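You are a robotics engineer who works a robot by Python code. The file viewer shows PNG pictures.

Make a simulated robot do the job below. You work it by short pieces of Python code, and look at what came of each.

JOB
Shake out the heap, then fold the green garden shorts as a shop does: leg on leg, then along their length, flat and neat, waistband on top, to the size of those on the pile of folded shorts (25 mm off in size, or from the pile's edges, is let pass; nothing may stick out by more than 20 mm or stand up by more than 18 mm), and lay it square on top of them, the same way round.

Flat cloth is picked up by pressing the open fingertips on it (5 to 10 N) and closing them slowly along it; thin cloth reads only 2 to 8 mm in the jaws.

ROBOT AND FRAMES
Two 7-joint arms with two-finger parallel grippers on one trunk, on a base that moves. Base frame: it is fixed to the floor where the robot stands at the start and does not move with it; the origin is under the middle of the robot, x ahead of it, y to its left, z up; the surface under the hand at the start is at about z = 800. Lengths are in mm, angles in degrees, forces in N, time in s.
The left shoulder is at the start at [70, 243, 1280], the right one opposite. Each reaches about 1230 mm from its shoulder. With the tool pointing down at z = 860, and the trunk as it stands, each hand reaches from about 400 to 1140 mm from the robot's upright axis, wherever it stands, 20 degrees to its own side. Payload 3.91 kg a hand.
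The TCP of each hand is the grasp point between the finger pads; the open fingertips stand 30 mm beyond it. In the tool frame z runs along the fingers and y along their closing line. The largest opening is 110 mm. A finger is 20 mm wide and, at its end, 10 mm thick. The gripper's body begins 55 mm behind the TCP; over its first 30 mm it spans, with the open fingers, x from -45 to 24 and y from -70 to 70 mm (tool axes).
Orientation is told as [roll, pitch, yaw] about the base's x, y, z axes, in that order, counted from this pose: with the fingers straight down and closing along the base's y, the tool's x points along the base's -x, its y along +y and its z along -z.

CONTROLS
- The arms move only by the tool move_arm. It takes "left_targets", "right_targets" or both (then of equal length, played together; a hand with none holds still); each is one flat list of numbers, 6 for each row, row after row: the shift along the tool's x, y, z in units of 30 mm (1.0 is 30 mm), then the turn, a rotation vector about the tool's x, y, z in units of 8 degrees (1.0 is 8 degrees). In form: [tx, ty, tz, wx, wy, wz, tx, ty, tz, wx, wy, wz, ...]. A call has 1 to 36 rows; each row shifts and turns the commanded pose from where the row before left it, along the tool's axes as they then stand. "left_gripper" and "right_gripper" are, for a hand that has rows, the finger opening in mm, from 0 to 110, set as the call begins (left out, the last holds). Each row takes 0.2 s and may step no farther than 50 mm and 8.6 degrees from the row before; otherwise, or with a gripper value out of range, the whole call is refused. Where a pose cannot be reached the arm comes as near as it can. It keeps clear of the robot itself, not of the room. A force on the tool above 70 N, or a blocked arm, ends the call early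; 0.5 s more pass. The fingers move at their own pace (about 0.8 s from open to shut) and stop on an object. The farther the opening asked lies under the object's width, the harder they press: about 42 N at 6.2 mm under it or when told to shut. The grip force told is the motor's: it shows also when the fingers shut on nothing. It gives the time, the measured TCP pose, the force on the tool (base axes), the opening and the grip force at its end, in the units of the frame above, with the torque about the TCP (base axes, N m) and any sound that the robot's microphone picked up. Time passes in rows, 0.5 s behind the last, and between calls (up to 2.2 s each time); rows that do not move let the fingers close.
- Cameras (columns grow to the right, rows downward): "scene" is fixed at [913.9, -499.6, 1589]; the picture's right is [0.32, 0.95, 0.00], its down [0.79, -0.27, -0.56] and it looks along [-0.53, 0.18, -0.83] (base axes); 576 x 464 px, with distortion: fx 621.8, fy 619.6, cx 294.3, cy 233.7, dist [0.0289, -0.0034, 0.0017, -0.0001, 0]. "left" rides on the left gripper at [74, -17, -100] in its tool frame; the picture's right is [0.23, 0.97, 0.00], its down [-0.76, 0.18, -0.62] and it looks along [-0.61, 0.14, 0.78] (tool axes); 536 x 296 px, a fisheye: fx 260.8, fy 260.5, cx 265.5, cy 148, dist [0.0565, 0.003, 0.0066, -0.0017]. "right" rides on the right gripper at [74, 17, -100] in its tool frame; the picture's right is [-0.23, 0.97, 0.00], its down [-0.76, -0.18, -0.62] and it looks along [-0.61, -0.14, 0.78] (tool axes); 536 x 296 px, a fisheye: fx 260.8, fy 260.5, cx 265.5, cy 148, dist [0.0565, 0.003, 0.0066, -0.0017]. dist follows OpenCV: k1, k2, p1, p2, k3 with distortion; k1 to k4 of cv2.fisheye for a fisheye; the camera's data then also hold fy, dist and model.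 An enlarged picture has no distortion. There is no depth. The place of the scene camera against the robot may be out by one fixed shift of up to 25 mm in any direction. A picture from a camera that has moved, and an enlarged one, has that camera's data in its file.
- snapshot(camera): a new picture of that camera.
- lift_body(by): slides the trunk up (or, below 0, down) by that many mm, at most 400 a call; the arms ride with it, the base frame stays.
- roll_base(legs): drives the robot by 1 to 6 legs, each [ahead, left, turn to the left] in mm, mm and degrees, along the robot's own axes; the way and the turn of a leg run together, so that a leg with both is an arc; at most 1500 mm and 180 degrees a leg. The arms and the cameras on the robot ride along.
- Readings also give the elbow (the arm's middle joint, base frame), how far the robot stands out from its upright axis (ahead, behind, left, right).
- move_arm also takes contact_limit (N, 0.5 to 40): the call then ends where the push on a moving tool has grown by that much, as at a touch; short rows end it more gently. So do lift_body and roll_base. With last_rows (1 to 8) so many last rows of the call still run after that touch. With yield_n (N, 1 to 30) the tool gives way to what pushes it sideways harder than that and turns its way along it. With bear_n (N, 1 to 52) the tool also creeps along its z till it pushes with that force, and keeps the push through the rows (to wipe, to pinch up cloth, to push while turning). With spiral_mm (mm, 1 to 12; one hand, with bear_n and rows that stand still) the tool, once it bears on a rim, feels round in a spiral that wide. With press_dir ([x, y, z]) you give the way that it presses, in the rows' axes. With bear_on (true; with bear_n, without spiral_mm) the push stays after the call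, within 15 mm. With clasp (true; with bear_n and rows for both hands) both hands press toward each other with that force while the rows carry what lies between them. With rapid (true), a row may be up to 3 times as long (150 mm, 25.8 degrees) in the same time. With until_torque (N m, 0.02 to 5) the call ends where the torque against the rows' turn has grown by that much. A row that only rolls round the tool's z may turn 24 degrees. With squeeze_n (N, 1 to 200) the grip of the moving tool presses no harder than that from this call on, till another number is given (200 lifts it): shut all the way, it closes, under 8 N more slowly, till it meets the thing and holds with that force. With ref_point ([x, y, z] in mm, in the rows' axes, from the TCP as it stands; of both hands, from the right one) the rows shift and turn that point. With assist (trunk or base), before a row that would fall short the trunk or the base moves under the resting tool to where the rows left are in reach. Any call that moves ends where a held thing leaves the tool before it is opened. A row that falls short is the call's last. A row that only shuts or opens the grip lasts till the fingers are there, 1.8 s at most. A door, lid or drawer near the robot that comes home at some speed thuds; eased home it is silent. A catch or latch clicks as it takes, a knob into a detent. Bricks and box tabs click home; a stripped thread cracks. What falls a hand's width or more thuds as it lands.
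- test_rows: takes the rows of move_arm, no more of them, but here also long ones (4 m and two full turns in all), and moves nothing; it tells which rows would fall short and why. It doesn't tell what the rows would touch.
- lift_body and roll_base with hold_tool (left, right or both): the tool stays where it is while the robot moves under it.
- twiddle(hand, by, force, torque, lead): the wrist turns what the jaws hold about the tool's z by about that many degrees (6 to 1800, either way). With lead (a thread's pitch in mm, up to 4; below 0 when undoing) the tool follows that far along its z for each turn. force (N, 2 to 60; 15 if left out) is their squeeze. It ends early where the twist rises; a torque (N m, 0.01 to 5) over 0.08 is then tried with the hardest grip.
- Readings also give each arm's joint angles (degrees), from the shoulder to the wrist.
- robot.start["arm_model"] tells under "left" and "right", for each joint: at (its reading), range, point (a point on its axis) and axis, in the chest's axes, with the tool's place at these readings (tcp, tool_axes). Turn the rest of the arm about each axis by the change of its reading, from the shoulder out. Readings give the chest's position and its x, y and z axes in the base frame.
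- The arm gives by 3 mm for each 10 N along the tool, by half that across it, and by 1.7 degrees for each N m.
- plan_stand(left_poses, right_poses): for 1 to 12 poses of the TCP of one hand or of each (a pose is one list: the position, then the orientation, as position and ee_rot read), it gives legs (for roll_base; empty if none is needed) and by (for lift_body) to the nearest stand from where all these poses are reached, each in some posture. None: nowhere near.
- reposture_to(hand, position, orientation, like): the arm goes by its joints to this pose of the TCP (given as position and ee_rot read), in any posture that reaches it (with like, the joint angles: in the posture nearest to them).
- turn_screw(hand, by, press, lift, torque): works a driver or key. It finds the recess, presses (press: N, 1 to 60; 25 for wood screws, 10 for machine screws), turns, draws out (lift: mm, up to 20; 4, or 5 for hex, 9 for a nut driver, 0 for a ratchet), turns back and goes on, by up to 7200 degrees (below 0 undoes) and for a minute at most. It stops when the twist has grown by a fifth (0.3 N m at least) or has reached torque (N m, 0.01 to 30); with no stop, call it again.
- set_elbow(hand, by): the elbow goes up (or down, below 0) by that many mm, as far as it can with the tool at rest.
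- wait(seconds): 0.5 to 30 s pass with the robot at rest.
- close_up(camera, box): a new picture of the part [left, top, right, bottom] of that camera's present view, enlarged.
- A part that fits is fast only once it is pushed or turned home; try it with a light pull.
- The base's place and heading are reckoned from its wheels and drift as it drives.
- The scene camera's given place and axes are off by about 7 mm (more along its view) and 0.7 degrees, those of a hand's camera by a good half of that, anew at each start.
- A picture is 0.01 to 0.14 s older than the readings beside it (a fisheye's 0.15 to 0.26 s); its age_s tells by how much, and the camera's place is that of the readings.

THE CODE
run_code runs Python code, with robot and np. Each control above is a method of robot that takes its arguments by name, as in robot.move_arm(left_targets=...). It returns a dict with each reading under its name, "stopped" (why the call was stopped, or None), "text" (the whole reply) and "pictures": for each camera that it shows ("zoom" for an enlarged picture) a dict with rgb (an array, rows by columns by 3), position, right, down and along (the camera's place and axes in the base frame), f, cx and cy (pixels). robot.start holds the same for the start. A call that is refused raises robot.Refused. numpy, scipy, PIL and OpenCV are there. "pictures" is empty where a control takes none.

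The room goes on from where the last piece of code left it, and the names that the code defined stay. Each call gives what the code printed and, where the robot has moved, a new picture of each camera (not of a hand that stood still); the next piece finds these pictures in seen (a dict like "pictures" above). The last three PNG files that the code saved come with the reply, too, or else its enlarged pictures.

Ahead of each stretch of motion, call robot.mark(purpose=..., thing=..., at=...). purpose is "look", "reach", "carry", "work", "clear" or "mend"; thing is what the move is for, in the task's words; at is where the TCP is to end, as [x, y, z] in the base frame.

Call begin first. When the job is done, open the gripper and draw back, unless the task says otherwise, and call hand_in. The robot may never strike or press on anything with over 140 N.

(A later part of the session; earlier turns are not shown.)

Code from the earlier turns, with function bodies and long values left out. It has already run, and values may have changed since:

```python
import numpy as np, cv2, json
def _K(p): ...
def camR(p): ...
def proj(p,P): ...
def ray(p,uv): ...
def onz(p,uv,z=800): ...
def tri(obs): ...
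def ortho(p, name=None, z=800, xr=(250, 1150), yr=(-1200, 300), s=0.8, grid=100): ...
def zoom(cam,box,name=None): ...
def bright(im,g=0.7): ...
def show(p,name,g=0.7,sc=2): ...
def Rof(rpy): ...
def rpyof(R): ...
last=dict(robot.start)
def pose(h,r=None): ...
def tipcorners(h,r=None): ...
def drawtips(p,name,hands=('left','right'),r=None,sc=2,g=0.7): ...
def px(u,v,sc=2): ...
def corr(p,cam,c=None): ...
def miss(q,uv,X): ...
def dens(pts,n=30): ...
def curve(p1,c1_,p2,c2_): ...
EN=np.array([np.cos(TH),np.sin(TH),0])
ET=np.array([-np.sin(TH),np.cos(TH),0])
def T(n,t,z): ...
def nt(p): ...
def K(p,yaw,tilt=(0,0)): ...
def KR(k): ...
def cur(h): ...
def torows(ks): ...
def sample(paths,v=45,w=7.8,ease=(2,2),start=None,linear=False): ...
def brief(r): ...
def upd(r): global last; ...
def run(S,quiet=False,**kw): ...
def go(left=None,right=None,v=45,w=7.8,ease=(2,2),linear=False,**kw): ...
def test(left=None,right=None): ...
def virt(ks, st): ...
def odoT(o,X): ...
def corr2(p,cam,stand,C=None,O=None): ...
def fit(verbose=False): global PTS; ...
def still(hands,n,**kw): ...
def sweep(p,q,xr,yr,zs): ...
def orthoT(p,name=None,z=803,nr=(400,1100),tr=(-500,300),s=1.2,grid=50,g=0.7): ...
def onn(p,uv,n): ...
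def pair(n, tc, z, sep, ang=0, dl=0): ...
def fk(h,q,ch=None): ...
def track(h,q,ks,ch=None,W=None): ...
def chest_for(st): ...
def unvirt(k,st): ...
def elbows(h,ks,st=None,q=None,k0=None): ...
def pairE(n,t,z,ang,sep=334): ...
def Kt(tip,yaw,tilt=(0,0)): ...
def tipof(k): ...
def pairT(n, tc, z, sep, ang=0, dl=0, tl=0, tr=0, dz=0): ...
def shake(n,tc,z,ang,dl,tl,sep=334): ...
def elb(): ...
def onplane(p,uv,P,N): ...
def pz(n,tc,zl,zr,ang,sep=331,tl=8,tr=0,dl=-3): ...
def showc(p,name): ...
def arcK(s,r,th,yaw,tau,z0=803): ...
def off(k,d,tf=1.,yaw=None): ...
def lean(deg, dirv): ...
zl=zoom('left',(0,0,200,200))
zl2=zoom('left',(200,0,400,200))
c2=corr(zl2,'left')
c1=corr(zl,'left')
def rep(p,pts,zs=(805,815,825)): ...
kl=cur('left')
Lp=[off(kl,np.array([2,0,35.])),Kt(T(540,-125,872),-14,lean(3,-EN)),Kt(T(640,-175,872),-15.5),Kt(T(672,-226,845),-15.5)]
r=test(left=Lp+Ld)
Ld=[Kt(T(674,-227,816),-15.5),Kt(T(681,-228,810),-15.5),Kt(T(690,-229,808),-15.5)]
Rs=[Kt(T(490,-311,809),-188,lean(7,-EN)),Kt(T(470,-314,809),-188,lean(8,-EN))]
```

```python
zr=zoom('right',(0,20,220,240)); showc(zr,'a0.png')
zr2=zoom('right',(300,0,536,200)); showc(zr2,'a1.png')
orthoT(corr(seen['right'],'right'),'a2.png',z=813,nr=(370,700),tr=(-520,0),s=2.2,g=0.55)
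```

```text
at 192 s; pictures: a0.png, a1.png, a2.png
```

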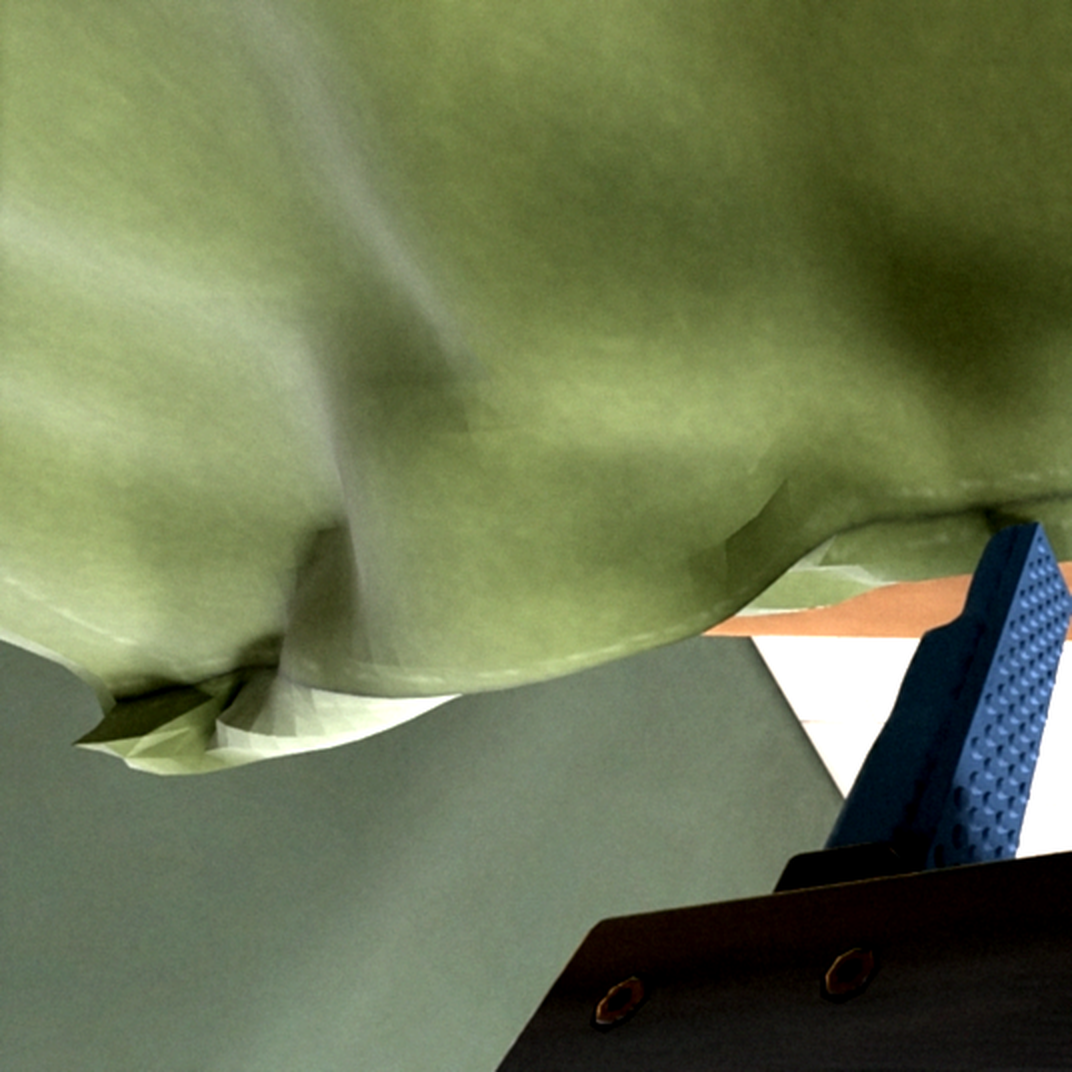

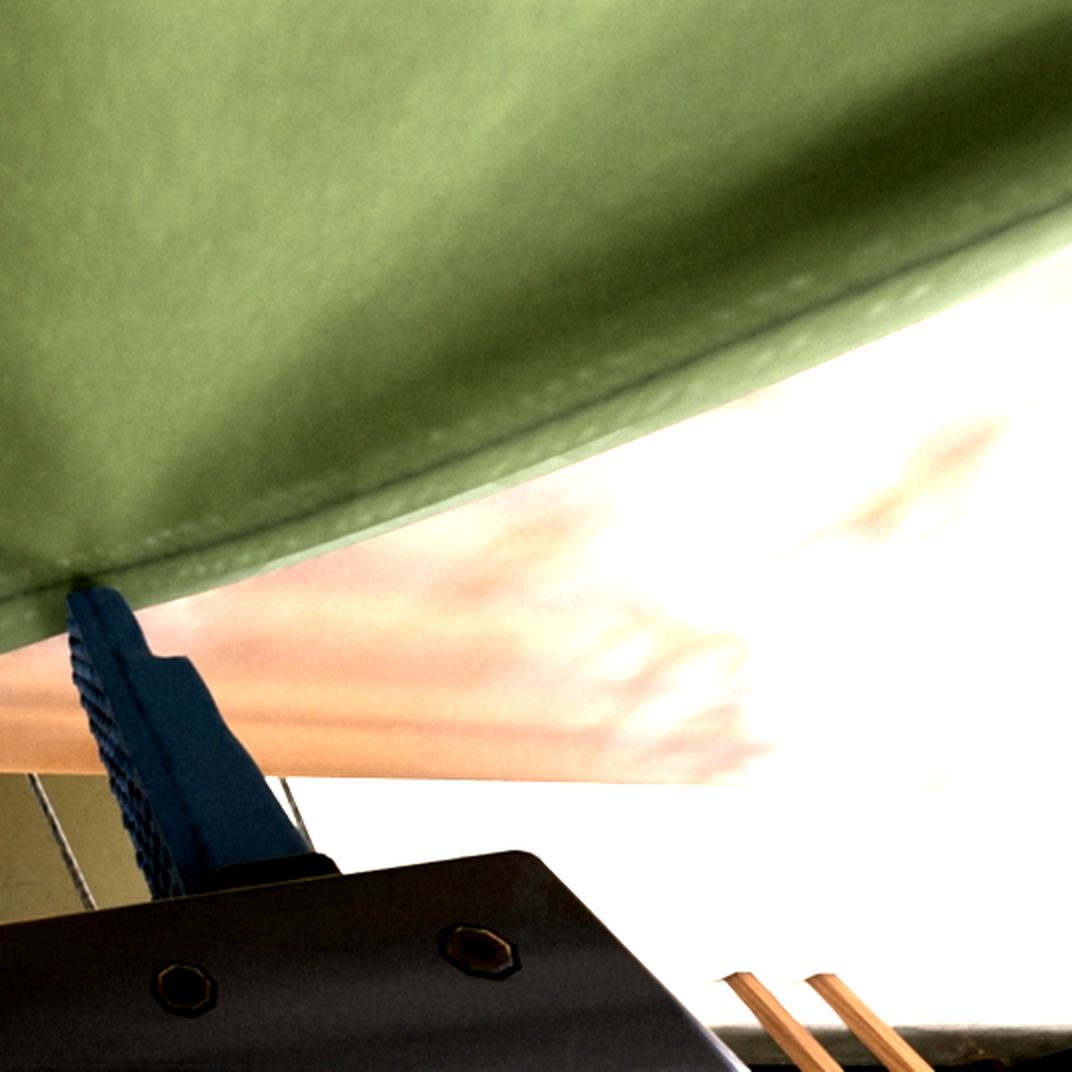

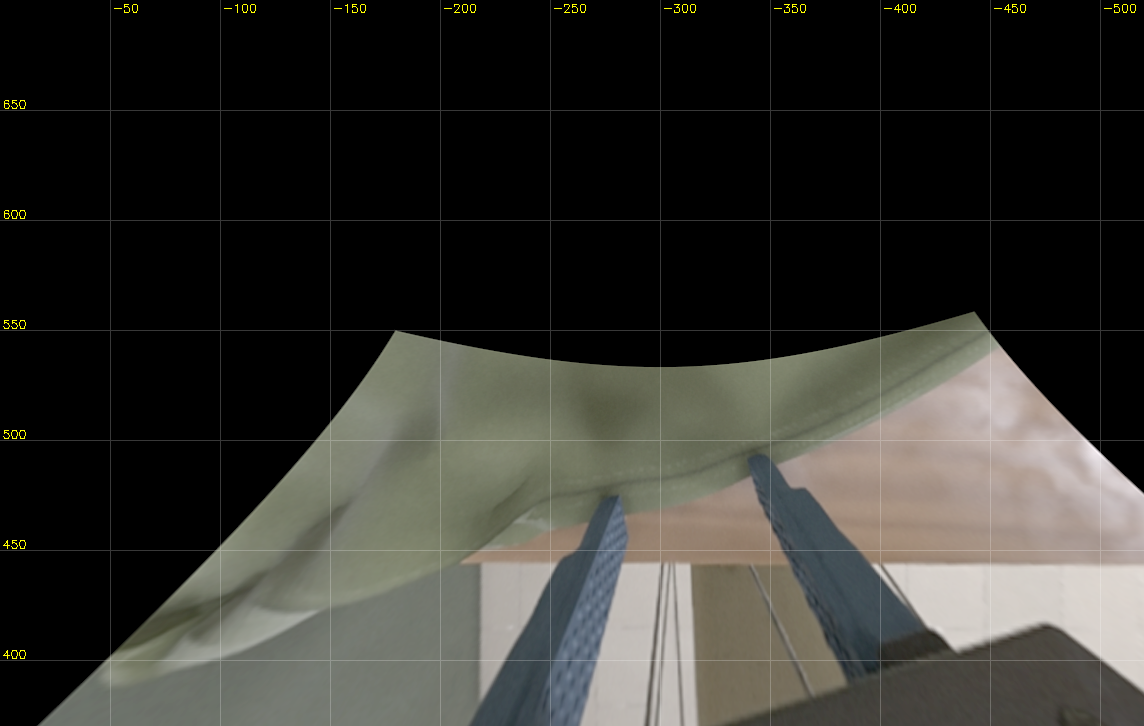

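```python
kr=cur('right')
Rp=[Kt(T(462,-312,835),-188,lean(6,-EN)),Kt(T(468,-240,858),-203,lean(3,-EN)),Kt(T(500,-160,850),-222),Kt(T(512,-150,822),-224)]
Rk=[Kt(T(503,-144,810),-224),Kt(T(455,-117,809),-224),Kt(T(405,-92,808),-224)]
r=test(right=Rp+Rk)
if 'every row' in r['text']:
    robot.mark(purpose='mend',thing='outer hem corner of the green shorts',at=[float(v) for v in Rk[-1][:3]])
    go(right=Rp,right_gripper=38,v=35,ease=(2,1))
    show(robot.snapshot(camera='right')['pictures']['right'],'a0.png')
```

```text
every row is in reach
rows 8
t 193.8 stopped: None
  left [545.5, -480.0, 834.9] [-0.2, 0.2, -15.8] F [-0.4, 1.4, 6.6] w 55.6 grip 0.0 q [87.7, 35.3, -115.6, 109.7, -102.0, 65.3, -106.2] elb [496.0, -29.0, 1246.0]
  right [412.8, -338.7, 852.0] [0.0, -0.3, 136.0] F [-0.2, -0.2, -0.1] w 38.1 grip 0.1 q [69.1, 9.0, -96.9, 109.0, -113.2, 87.4, 133.8] elb [367.0, -836.9, 1084.0]
   ["right joints allow a turn about the tool's z of: [60.0, -310.0]", 'stops so far: 1']
at 194 s; pictures: scene, right, a0.png
```

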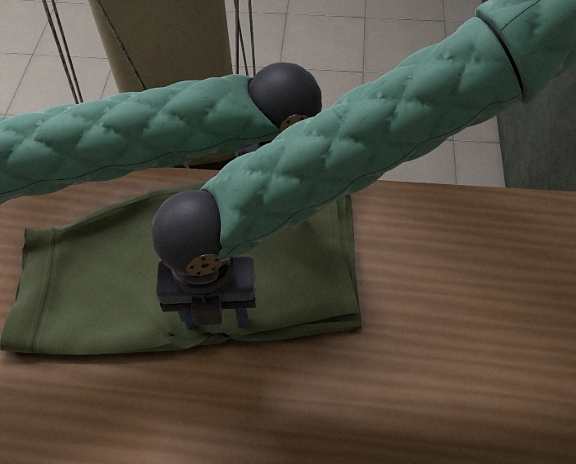

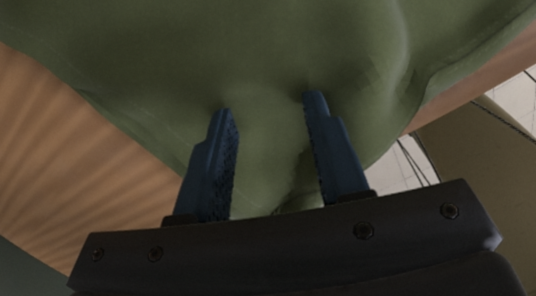

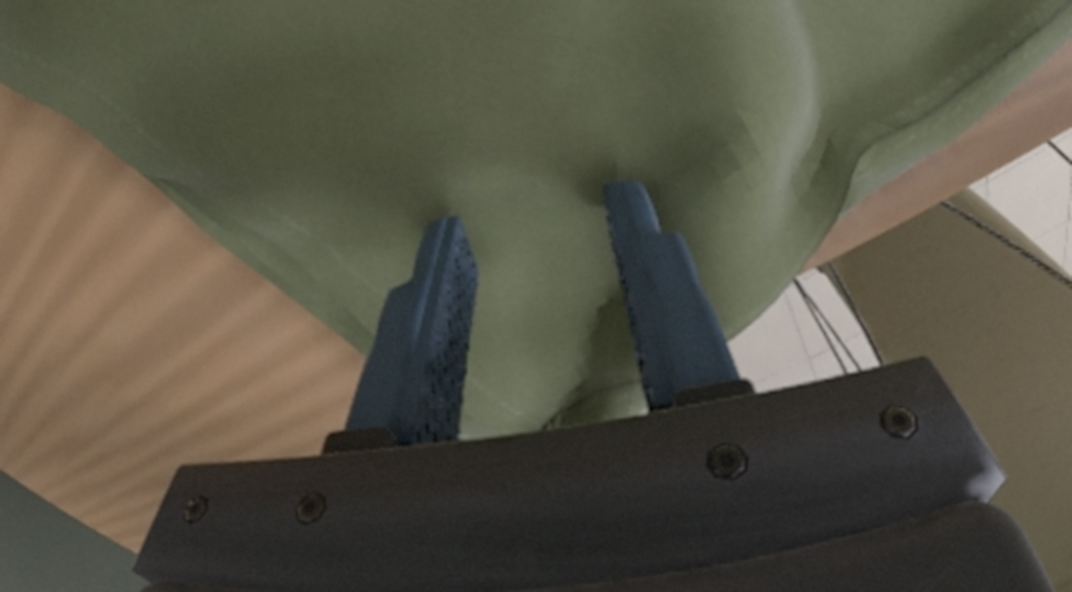

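```python
Rk=[Kt(T(504,-143,811),-224),Kt(T(460,-112,810),-224),Kt(T(420,-90,809),-224),Kt(T(400,-82,812),-224)]
robot.mark(purpose='mend',thing='outer hem corner of the green shorts',at=[float(v) for v in Rk[-1][:3]])
go(right=Rk,v=12,ease=(1,1))
show(robot.snapshot(camera='right')['pictures']['right'],'a0.png')
```

```text
rows 13
t 196.7 stopped: None
  left [545.5, -479.8, 835.0] [-0.3, 0.2, -15.9] F [-0.4, 0.8, 6.2] w 55.6 grip 0.0 q [87.6, 35.2, -115.6, 109.6, -102.0, 65.4, -106.2] elb [497.0, -30.0, 1246.0]
  right [335.9, -231.8, 842.1] [-0.1, 0.2, 136.0] F [0.0, -0.2, 0.0] w 38.1 grip 0.1 q [65.3, -2.2, -98.9, 107.4, -116.6, 90.5, 143.4] elb [374.0, -731.0, 1050.0]
   ["right joints allow a turn about the tool's z of: [50.0, -320.0]", 'stops so far: 1']
at 197 s; pictures: scene, right, a0.png
```

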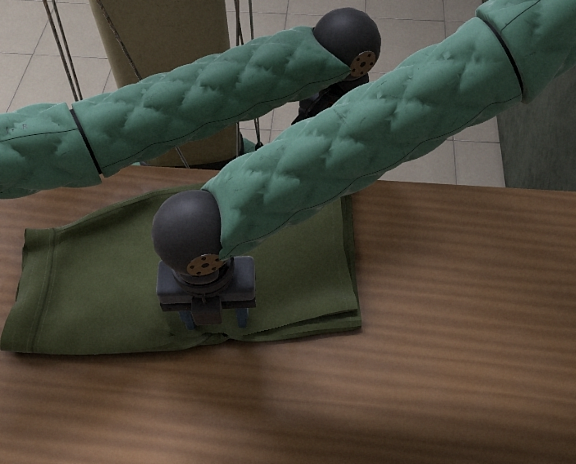

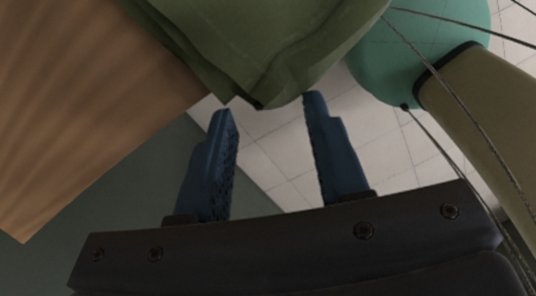

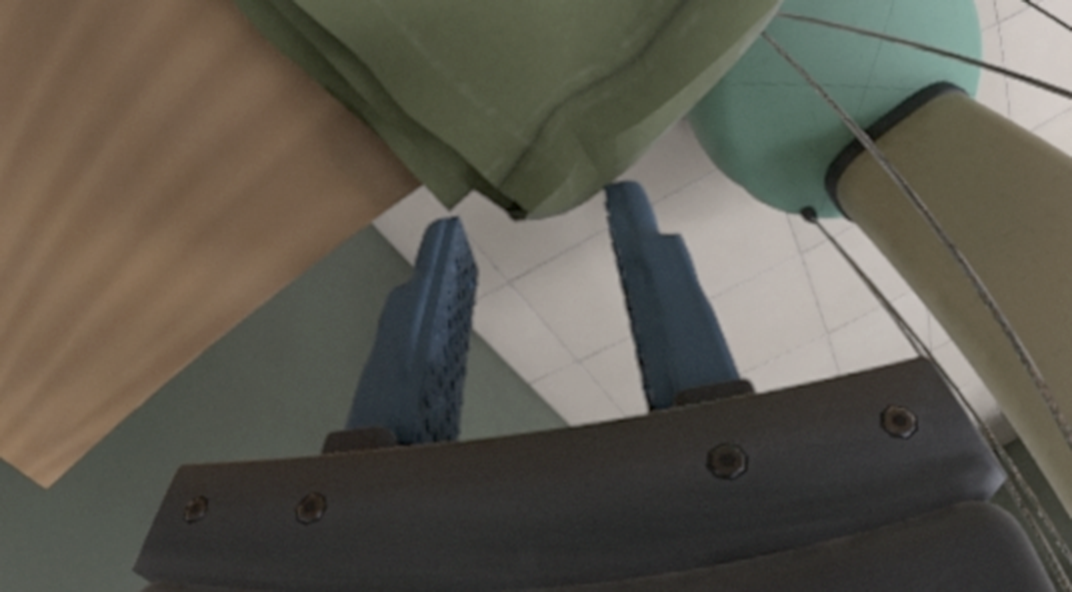

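```python
pr0=corr(seen['right'],'right')
rep(pr0,{'top seam end':(505,178),'top corner':(520,218),'top outer':(600,195),'top outer2':(780,10),'low corner':(452,208)},zs=(800,810))
Rp=[Kt(T(398,-88,845),-222),Kt(T(425,-150,872),-210),Kt(T(468,-235,868),-198),Kt(T(482,-258,850),-195.5)]
r=test(right=Rp)
if 'every row' in r['text']:
    robot.mark(purpose='reach',thing='green shorts at the side seam, on the second fold line',at=[float(v) for v in Rp[-1][:3]])
    go(right=Rp,right_gripper=56,v=38,ease=(2,2))
    show(robot.snapshot(camera='right')['pictures']['right'],'a0.png')
    orthoT(corr(robot.snapshot(camera='right')['pictures']['right'],'right'),'a1.png',z=812,nr=(370,700),tr=(-520,0),s=2.2,g=0.55)
    orthoT(corr(zoom('scene',(0,100,380,400)),'scene'),'a2.png',z=812,nr=(380,800),tr=(-560,20),s=2,g=0.6)
```

```text
top seam end [(415, -80), (418, -83)]
top corner [(402, -76), (406, -80)]
top outer [(395, -100), (400, -102)]
top outer2 [(417, -167), (421, -164)]
low corner [(416, -62), (419, -66)]
every row is in reach
rows 9
t 198.9 stopped: None
  left [545.6, -479.9, 834.9] [-0.3, 0.2, -15.9] F [-0.7, 0.8, 6.7] w 55.6 grip 0.0 q [87.7, 35.4, -115.5, 109.8, -101.9, 65.3, -106.3] elb [496.0, -28.0, 1245.0]
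  right [343.5, -425.5, 879.2] [0.0, -0.2, 164.7] F [0.0, 0.1, -0.7] w 56.2 grip 0.0 q [73.0, 18.5, -100.2, 123.6, -112.5, 86.3, 110.6] elb [345.0, -924.0, 1120.0]
   ["right joints allow a turn about the tool's z of: [80.0, -290.0]", 'stops so far: 1']
at 199 s; pictures: scene, right, a0.png, a1.png, a2.png
```

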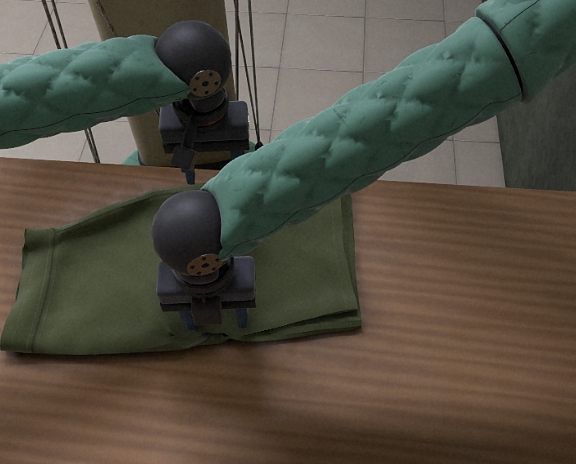

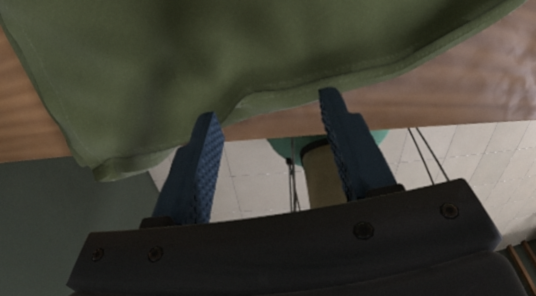

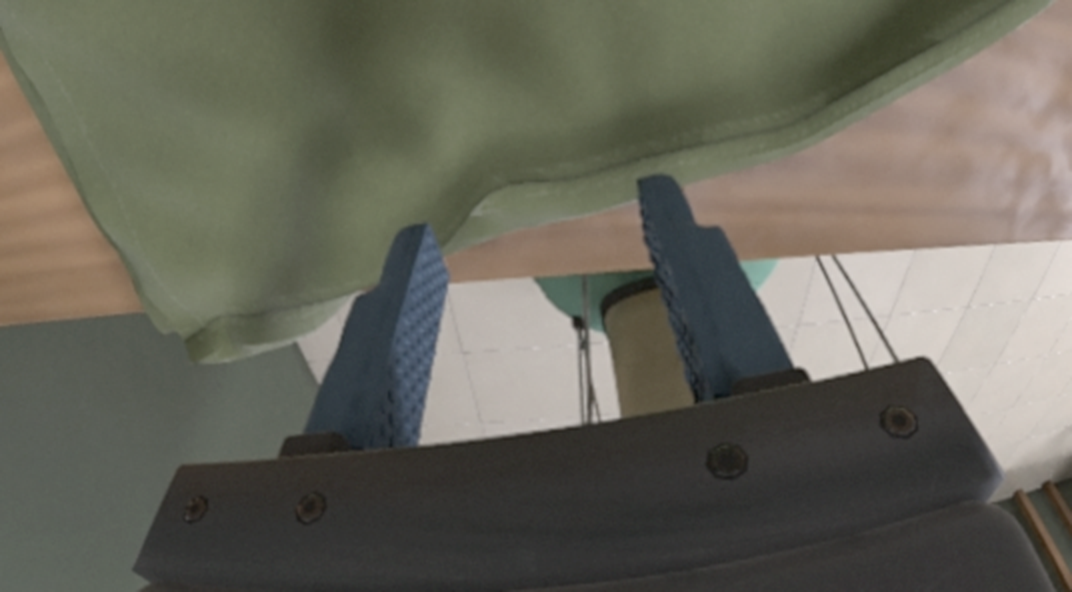

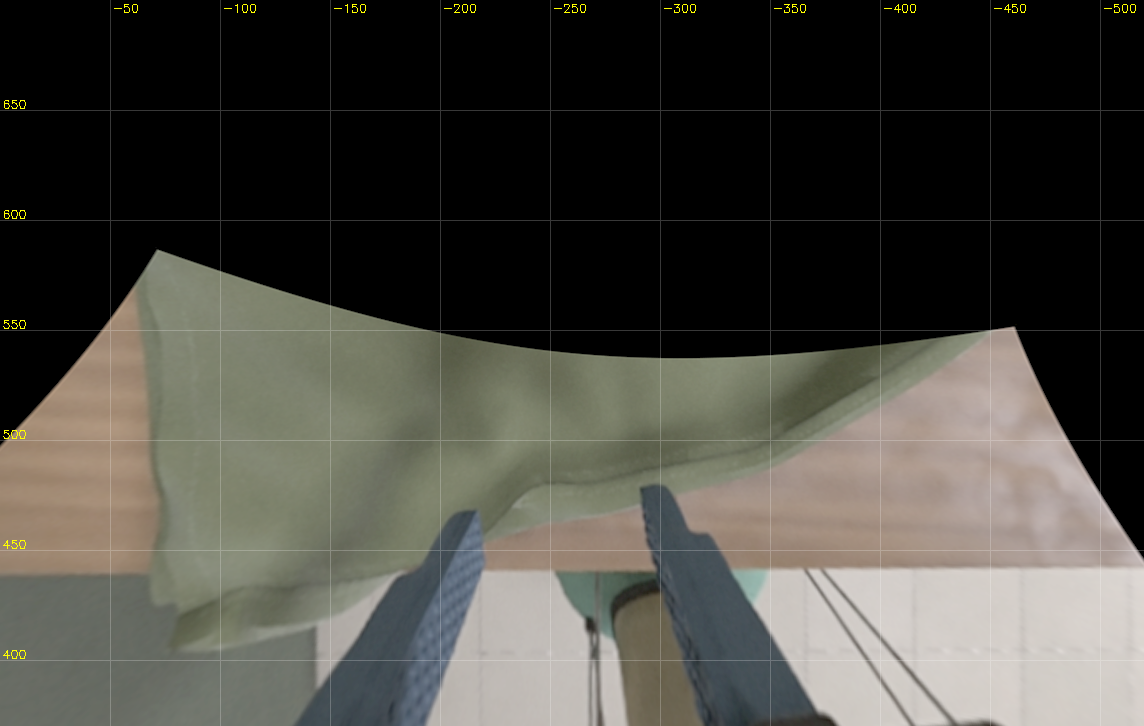

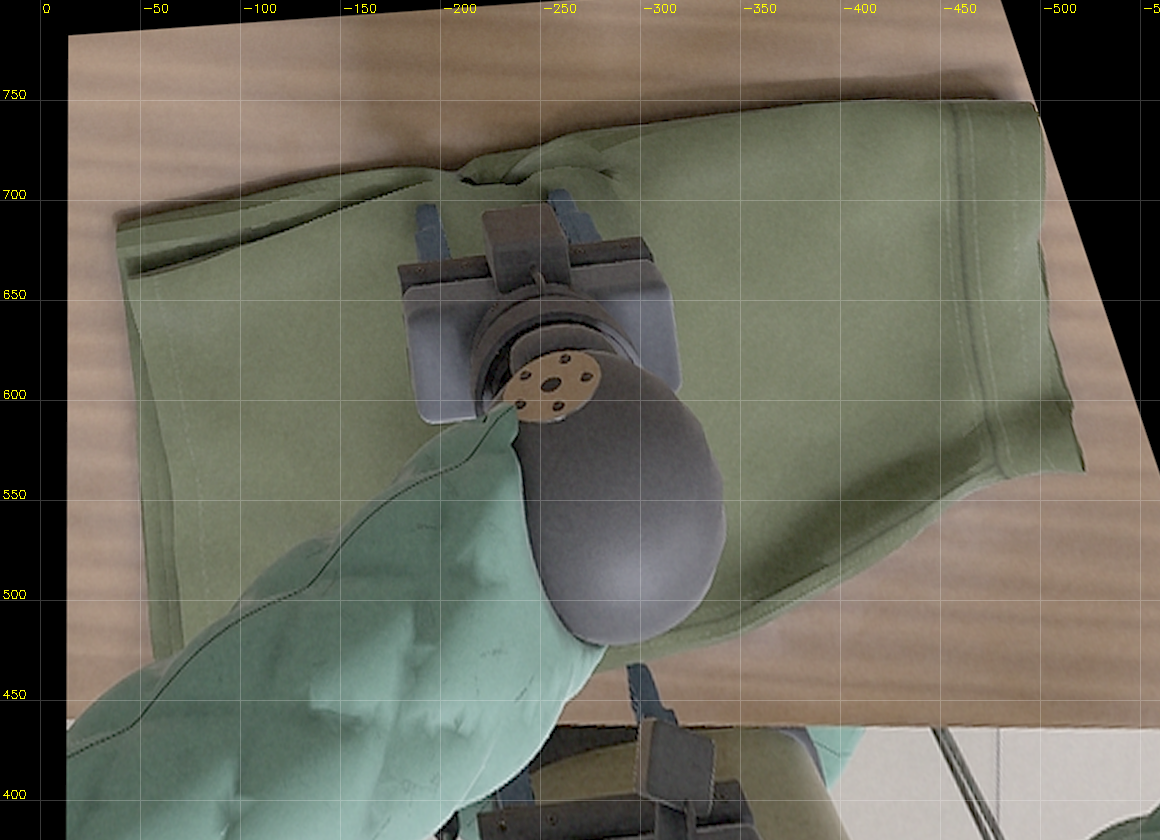

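```python
EY=np.array([0,1.,0])
def pair(c,psi,tau,sep=202):
    # c: mid point of the two fingertips; psi: heading of the fold line; tau: lean, tips toward the waist side
    u=np.array([np.cos(np.radians(psi)),np.sin(np.radians(psi)),0]);w=np.array([-u[1],u[0],0])
    tl=lean(tau,-w) if tau else (0,0)
    c=np.asarray(c,float)
    return Kt(c+u*sep/2,psi,tl),Kt(c-u*sep/2,psi-180,tl)
c0=(T(690,-229,805)+T(490,-257,805))/2;print(c0)
W=[(c0+[0,0,0],-15.2,0),(c0+[0,0,140],-15.2,0),(c0+[0,-60,275],-14,0),((415,-800,1100),-6,0),((413,-1125,1085),1.5,0),((413,-1112,1040),1.5,5),((411,-1040,985),1.5,20),((410,-972,945),1.5,32),((409,-912,890),1.5,45),((408,-872,852),1.5,53),((408,-850,838),1.5,55)]
PL,PR=zip(*[pair(*w) for w in W])
r=test(left=PL,right=PR)
```

```text
[ 448.15019931 -454.2140452   805.        ]
left hand would fall short: row 5, 6 (row 5: the arm would meet the robot's body; short by 84.0 mm and 2.0 degrees; another posture of the arm reaches the last pose; with assist the robot looks for a place from which the rows are in reach)
at 199 s; pictures: scene
```

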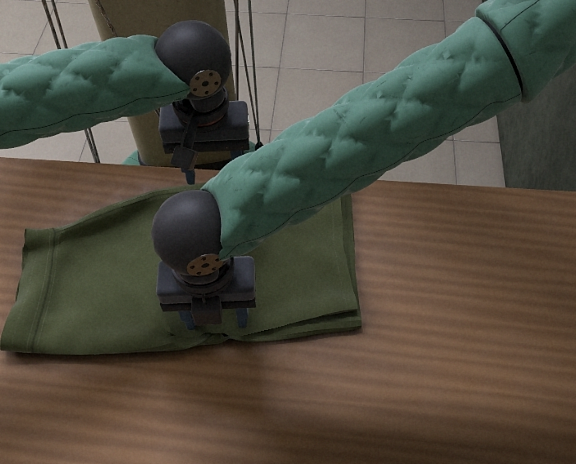

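```python
for sh in (150,220,300):
    d=-sh*ET
    W2=W[:3]+[(np.array(w[0],float)-d,w[1],w[2]) for w in W[4:]]
    PL,PR=zip(*[pair(*w) for w in W2]);print(sh,end=': ')
    r=test(left=PL,right=PR)
    W3=W2[:-2]+[(W2[-2][0],1.5,60),(W2[-1][0],1.5,65)]
    PL,PR=zip(*[pair(*w) for w in W3]);print('  65deg',end=': ')
    r=test(left=PL,right=PR)
print(last['text'])
```

```text
150: every row is in reach
  65deg: every row is in reach
220: every row is in reach
  65deg: every row is in reach
300: every row is in reach
  65deg: every row is in reach
time: 198.9
left_position: [545.6, -479.9, 834.9]
left_ee_rot: [-0.3, 0.2, -15.9]
left_contact_force: [-0.7, 0.8, 6.7]
left_still pressing with: 7
left_torque: [-0.01, 0.02, -0.01]
left_gripper_width: 55.6
left_finger_force: 0.0
left_joint angles: [87.7, 35.4, -115.5, 109.8, -101.9, 65.3, -106.3]
left_elbow: [496.0, -28.0, 1245.0]
right_position: [343.5, -425.5, 879.2]
right_ee_rot: [0.0, -0.2, 164.7]
right_contact_force: [0.0, 0.1, -0.7]
right_torque: [-0.02, -0.01, 0.0]
right_gripper_width: 56.2
right_finger_force: 0.0
right_joint angles: [73.0, 18.5, -100.2, 123.6, -112.5, 86.3, 110.6]
right_elbow: [345.0, -924.0, 1120.0]
right joints allow a turn about the tool's z of: [80.0, -290.0]
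trunk travel left (down, up): [-725.0, 215.0]
robot x, y, heading: [-135.7, -435.2, -12.0]
stands out: [730.0, 270.0, 620.0, 460.0]
chest position: [-120.2, -434.0, 1278.9]
chest axes: [[0.9777, -0.2097, -0.0093], [0.2097, 0.9778, -0.0015], [0.0094, -0.0004, 1.0]]
stops so far: 1
at 199 s; pictures: scene
```

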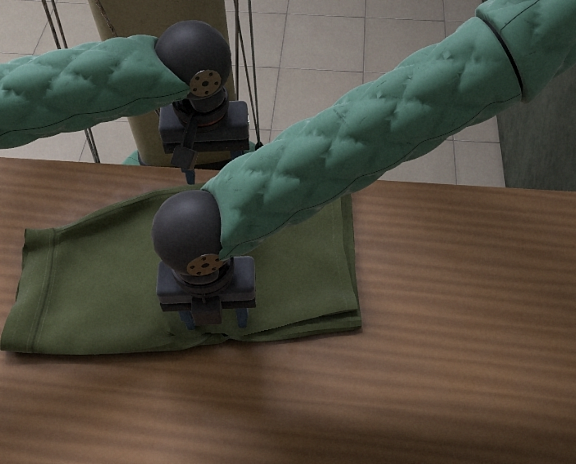

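```python
kg=Kt(T(490,-257,807),-195.5)
robot.mark(purpose='reach',thing='green shorts at the side seam, on the second fold line',at=[float(v) for v in kg[:3]])
go(right=[Kt(T(489,-257,825),-195.5),kg],v=16,ease=(1,1))
still(['left','right'],4,bear_n=8)
robot.mark(purpose='work',thing='pinch the green shorts on the second fold line',at=[float(v) for v in kg[:3]])
r=still(['left','right'],9,bear_n=8,left_gripper=0,right_gripper=0,squeeze_n=7)
show(robot.snapshot(camera='left')['pictures']['left'],'a0.png')
show(robot.snapshot(camera='right')['pictures']['right'],'a1.png')
showc(zoom('scene',(0,100,380,400)),'a2.png')
```

```text
rows 4
t 199.9 stopped: None
  left [545.6, -479.9, 835.0] [-0.2, 0.2, -15.9] F [-1.0, 0.9, 6.3] w 55.6 grip 0.0 q [87.7, 35.4, -115.5, 109.8, -102.0, 65.3, -106.3] elb [496.0, -28.0, 1246.0]
  right [351.2, -428.2, 837.8] [0.1, 0.3, 164.2] F [-0.2, -0.4, 0.2] w 56.2 grip 0.0 q [71.1, 18.5, -102.8, 120.9, -115.9, 84.0, 109.5] elb [339.0, -923.0, 1103.0]
   ["right joints allow a turn about the tool's z of: [80.0, -290.0]", 'stops so far: 1']
t 200.9 stopped: None
  left [545.6, -479.7, 834.8] [-0.3, 0.2, -15.9] F [-0.9, 0.0, 7.8] w 55.6 grip 0.0 q [87.6, 35.4, -115.5, 109.7, -102.0, 65.2, -106.4] elb [496.0, -27.0, 1245.0]
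  right [350.7, -428.1, 834.6] [-0.1, 0.3, 164.3] F [0.3, -0.2, 7.7] w 56.2 grip 0.8 q [70.8, 18.5, -102.9, 120.7, -116.3, 83.8, 109.4] elb [338.0, -923.0, 1100.0]
   ["left joints allow a turn about the tool's z of: [60.0, -290.0]", "right joints allow a turn about the tool's z of: [90.0, -290.0]", 'stops so far: 1']
t 206.3 stopped: None
  left [546.0, -480.4, 834.8] [-0.3, 0.2, -16.0] F [-0.8, -0.6, 8.2] w 19.2 grip 4.7 q [87.5, 35.4, -115.4, 109.6, -101.9, 65.3, -106.6] elb [496.0, -28.0, 1244.0]
  right [351.3, -427.9, 834.6] [-0.2, 0.3, 164.5] F [1.7, -1.2, 7.9] w 16.7 grip 4.6 q [70.8, 18.5, -102.8, 120.7, -116.4, 83.8, 109.2] elb [338.0, -923.0, 1100.0]
   ["left joints allow a turn about the tool's z of: [60.0, -290.0]", "right joints allow a turn about the tool's z of: [90.0, -290.0]", 'stops so far: 1']
at 206 s; pictures: scene, right, left, a0.png, a1.png, a2.png
```

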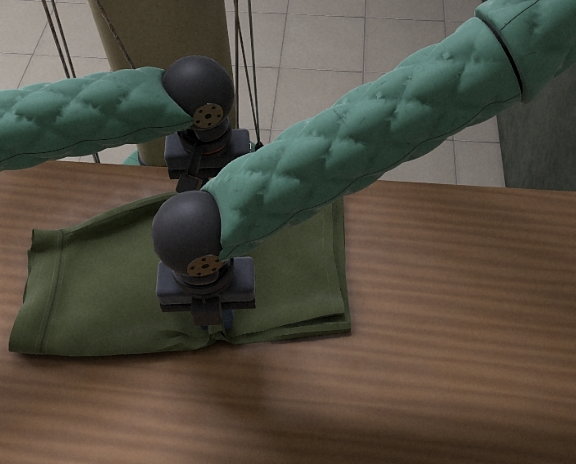

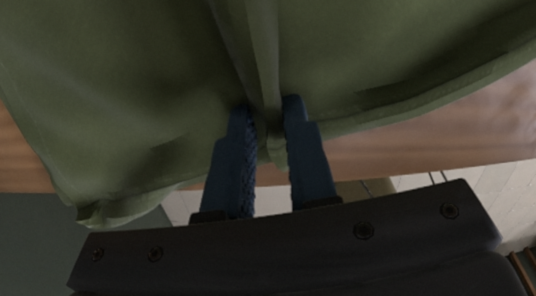

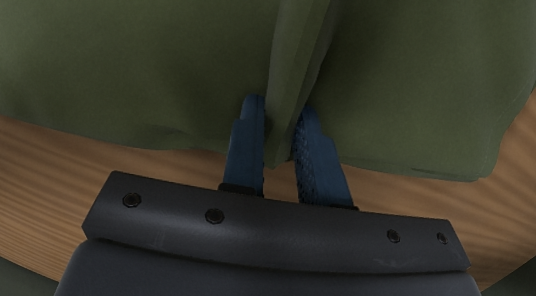

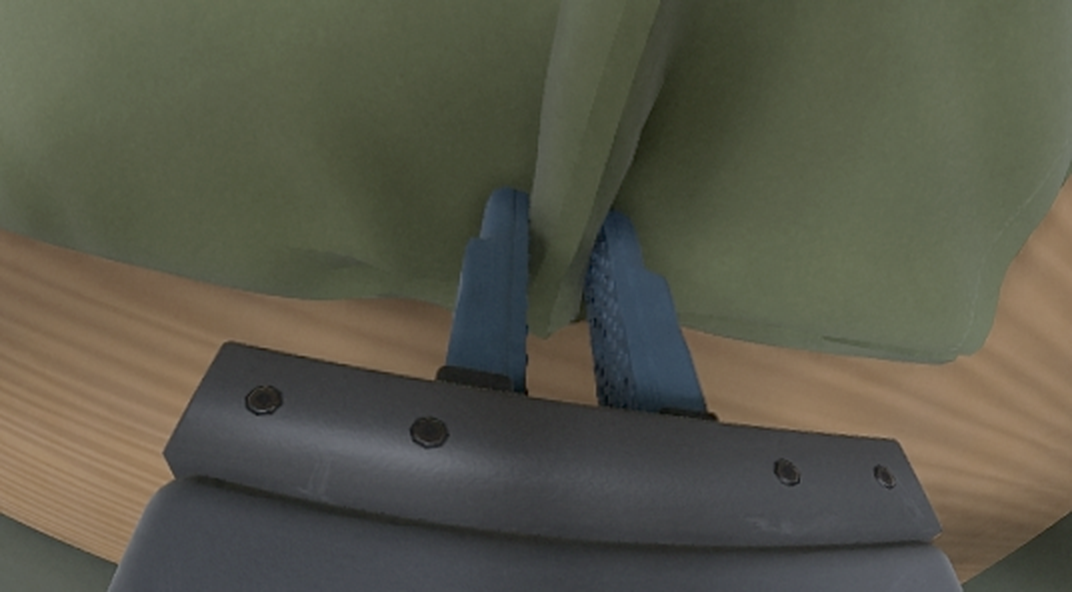

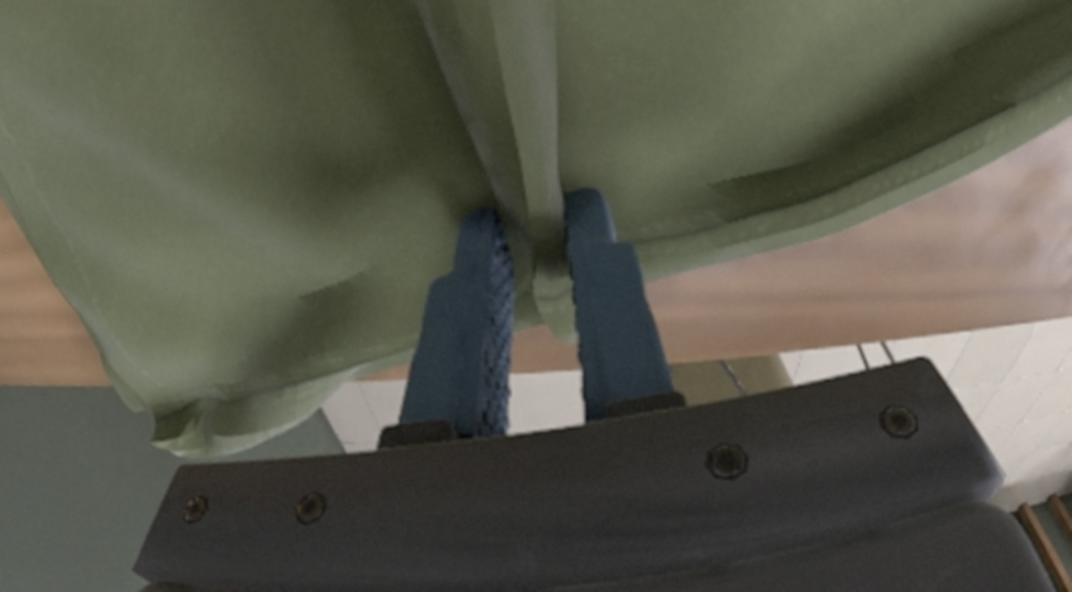

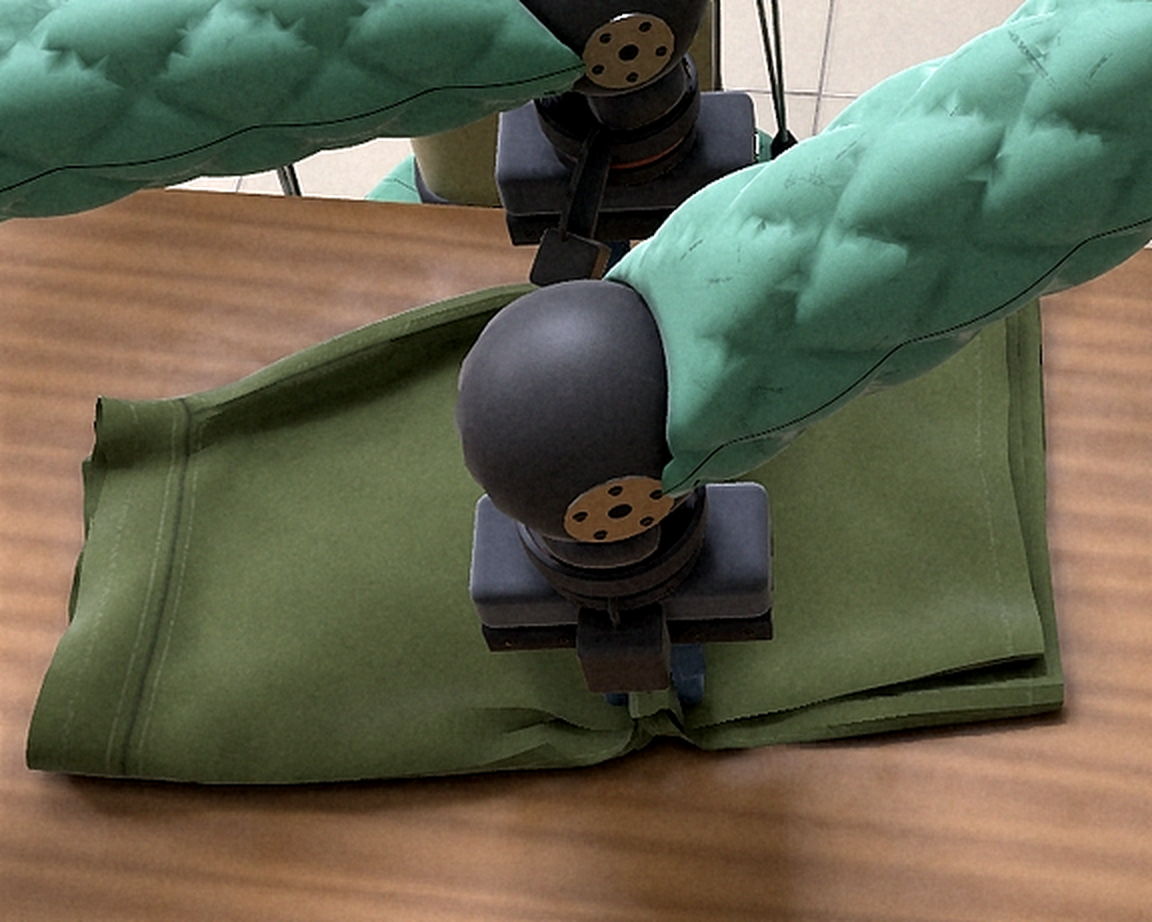

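```python
r=still(['left','right'],4,bear_n=7,left_gripper=0,right_gripper=0,squeeze_n=40)
showc(zoom('scene',(150,290,270,386)),'a2.png')
```

```text
t 207.3 stopped: None
  left [546.0, -479.6, 835.2] [-0.1, 0.2, -15.7] F [-0.8, 1.2, 6.1] w 8.4 grip 27.3 q [87.6, 35.4, -115.4, 109.7, -102.0, 65.5, -106.2] elb [496.0, -27.0, 1245.0]
  right [351.4, -427.8, 834.7] [-0.1, 0.5, 164.5] F [2.1, -1.0, 7.2] w 8.1 grip 32.6 q [70.8, 18.5, -102.9, 120.7, -116.5, 83.9, 109.2] elb [338.0, -923.0, 1100.0]
   ["left joints allow a turn about the tool's z of: [60.0, -290.0]", "right joints allow a turn about the tool's z of: [90.0, -290.0]", 'stops so far: 1']
at 207 s; pictures: scene, right, left, a2.png
```

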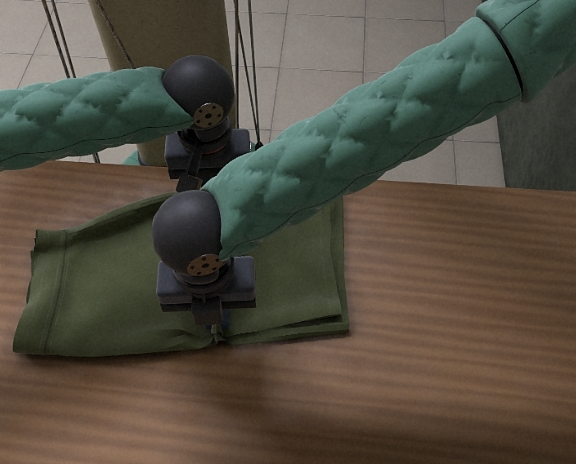

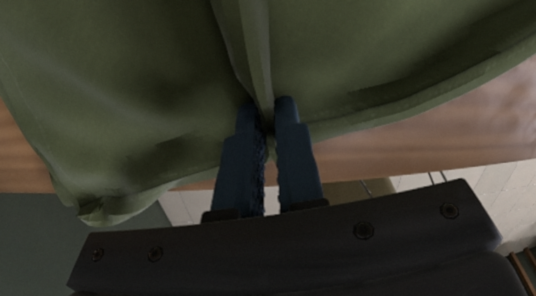

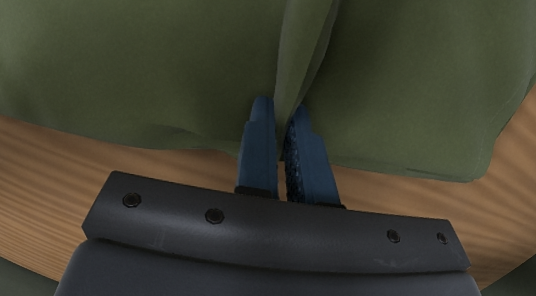

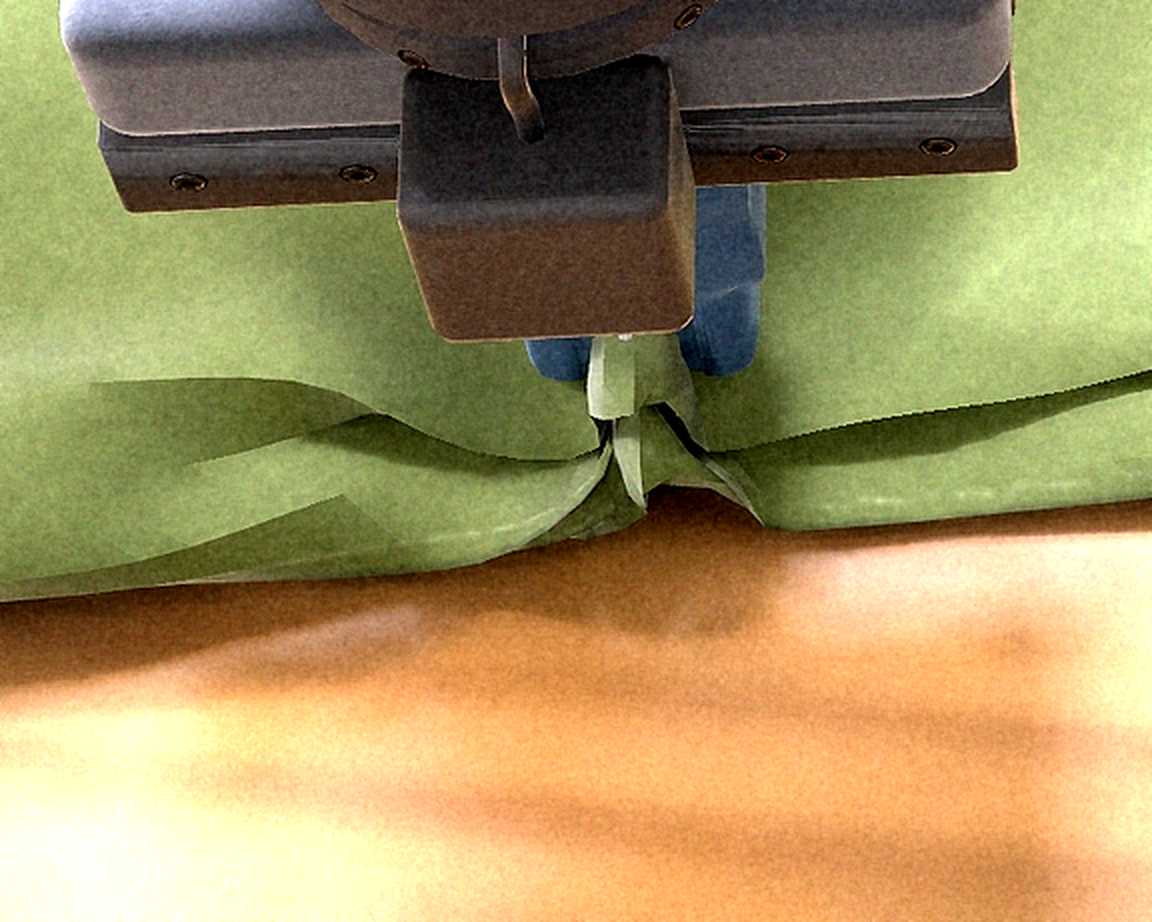

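```python
kl,kr=cur('left'),cur('right')
tl,tr_=tipof(kl),tipof(kr);c0=(tl+tr_)/2;SEP=np.linalg.norm((tl-tr_)[:2]);psi0=np.degrees(np.arctan2(*(tl-tr_)[[1,0]]));print(c0,SEP,psi0)
SEP+=2
W=[(c0+[0,0,20],psi0,0),(c0+[3,-1,120],psi0,0)]
PL,PR=zip(*[pair(*w,sep=SEP) for w in W])
robot.mark(purpose='work',thing='lift the green shorts by the fold line so that they fold along their length',at=[float(v) for v in PR[-1][:3]])
go(left=PL,right=PR,v=20,ease=(3,2))
show(robot.snapshot(camera='left')['pictures']['left'],'a0.png')
show(robot.snapshot(camera='right')['pictures']['right'],'a1.png')
showc(zoom('scene',(0,100,380,400)),'a2.png')
```

```text
[ 448.77564288 -453.72078779  804.95070823] 201.0085301425055 -14.93441805725443
rows 9
t 209.6 stopped: None
  left [549.6, -479.7, 951.0] [-0.4, -0.1, -15.1] F [-1.4, 0.4, -1.0] w 8.1 grip 25.9 q [94.7, 38.1, -111.1, 114.4, -94.8, 71.4, -106.5] elb [488.0, -5.0, 1306.0]
  right [354.2, -428.7, 952.3] [0.0, -0.2, 165.0] F [1.1, -0.6, -0.6] w 8.1 grip 32.6 q [77.4, 18.8, -95.6, 125.7, -105.7, 89.2, 110.4] elb [355.0, -928.0, 1165.0]
   ["left joints allow a turn about the tool's z of: [60.0, -280.0]", "right joints allow a turn about the tool's z of: [70.0, -280.0]", 'stops so far: 1']
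at 210 s; pictures: scene, right, left, a0.png, a1.png, a2.png
```

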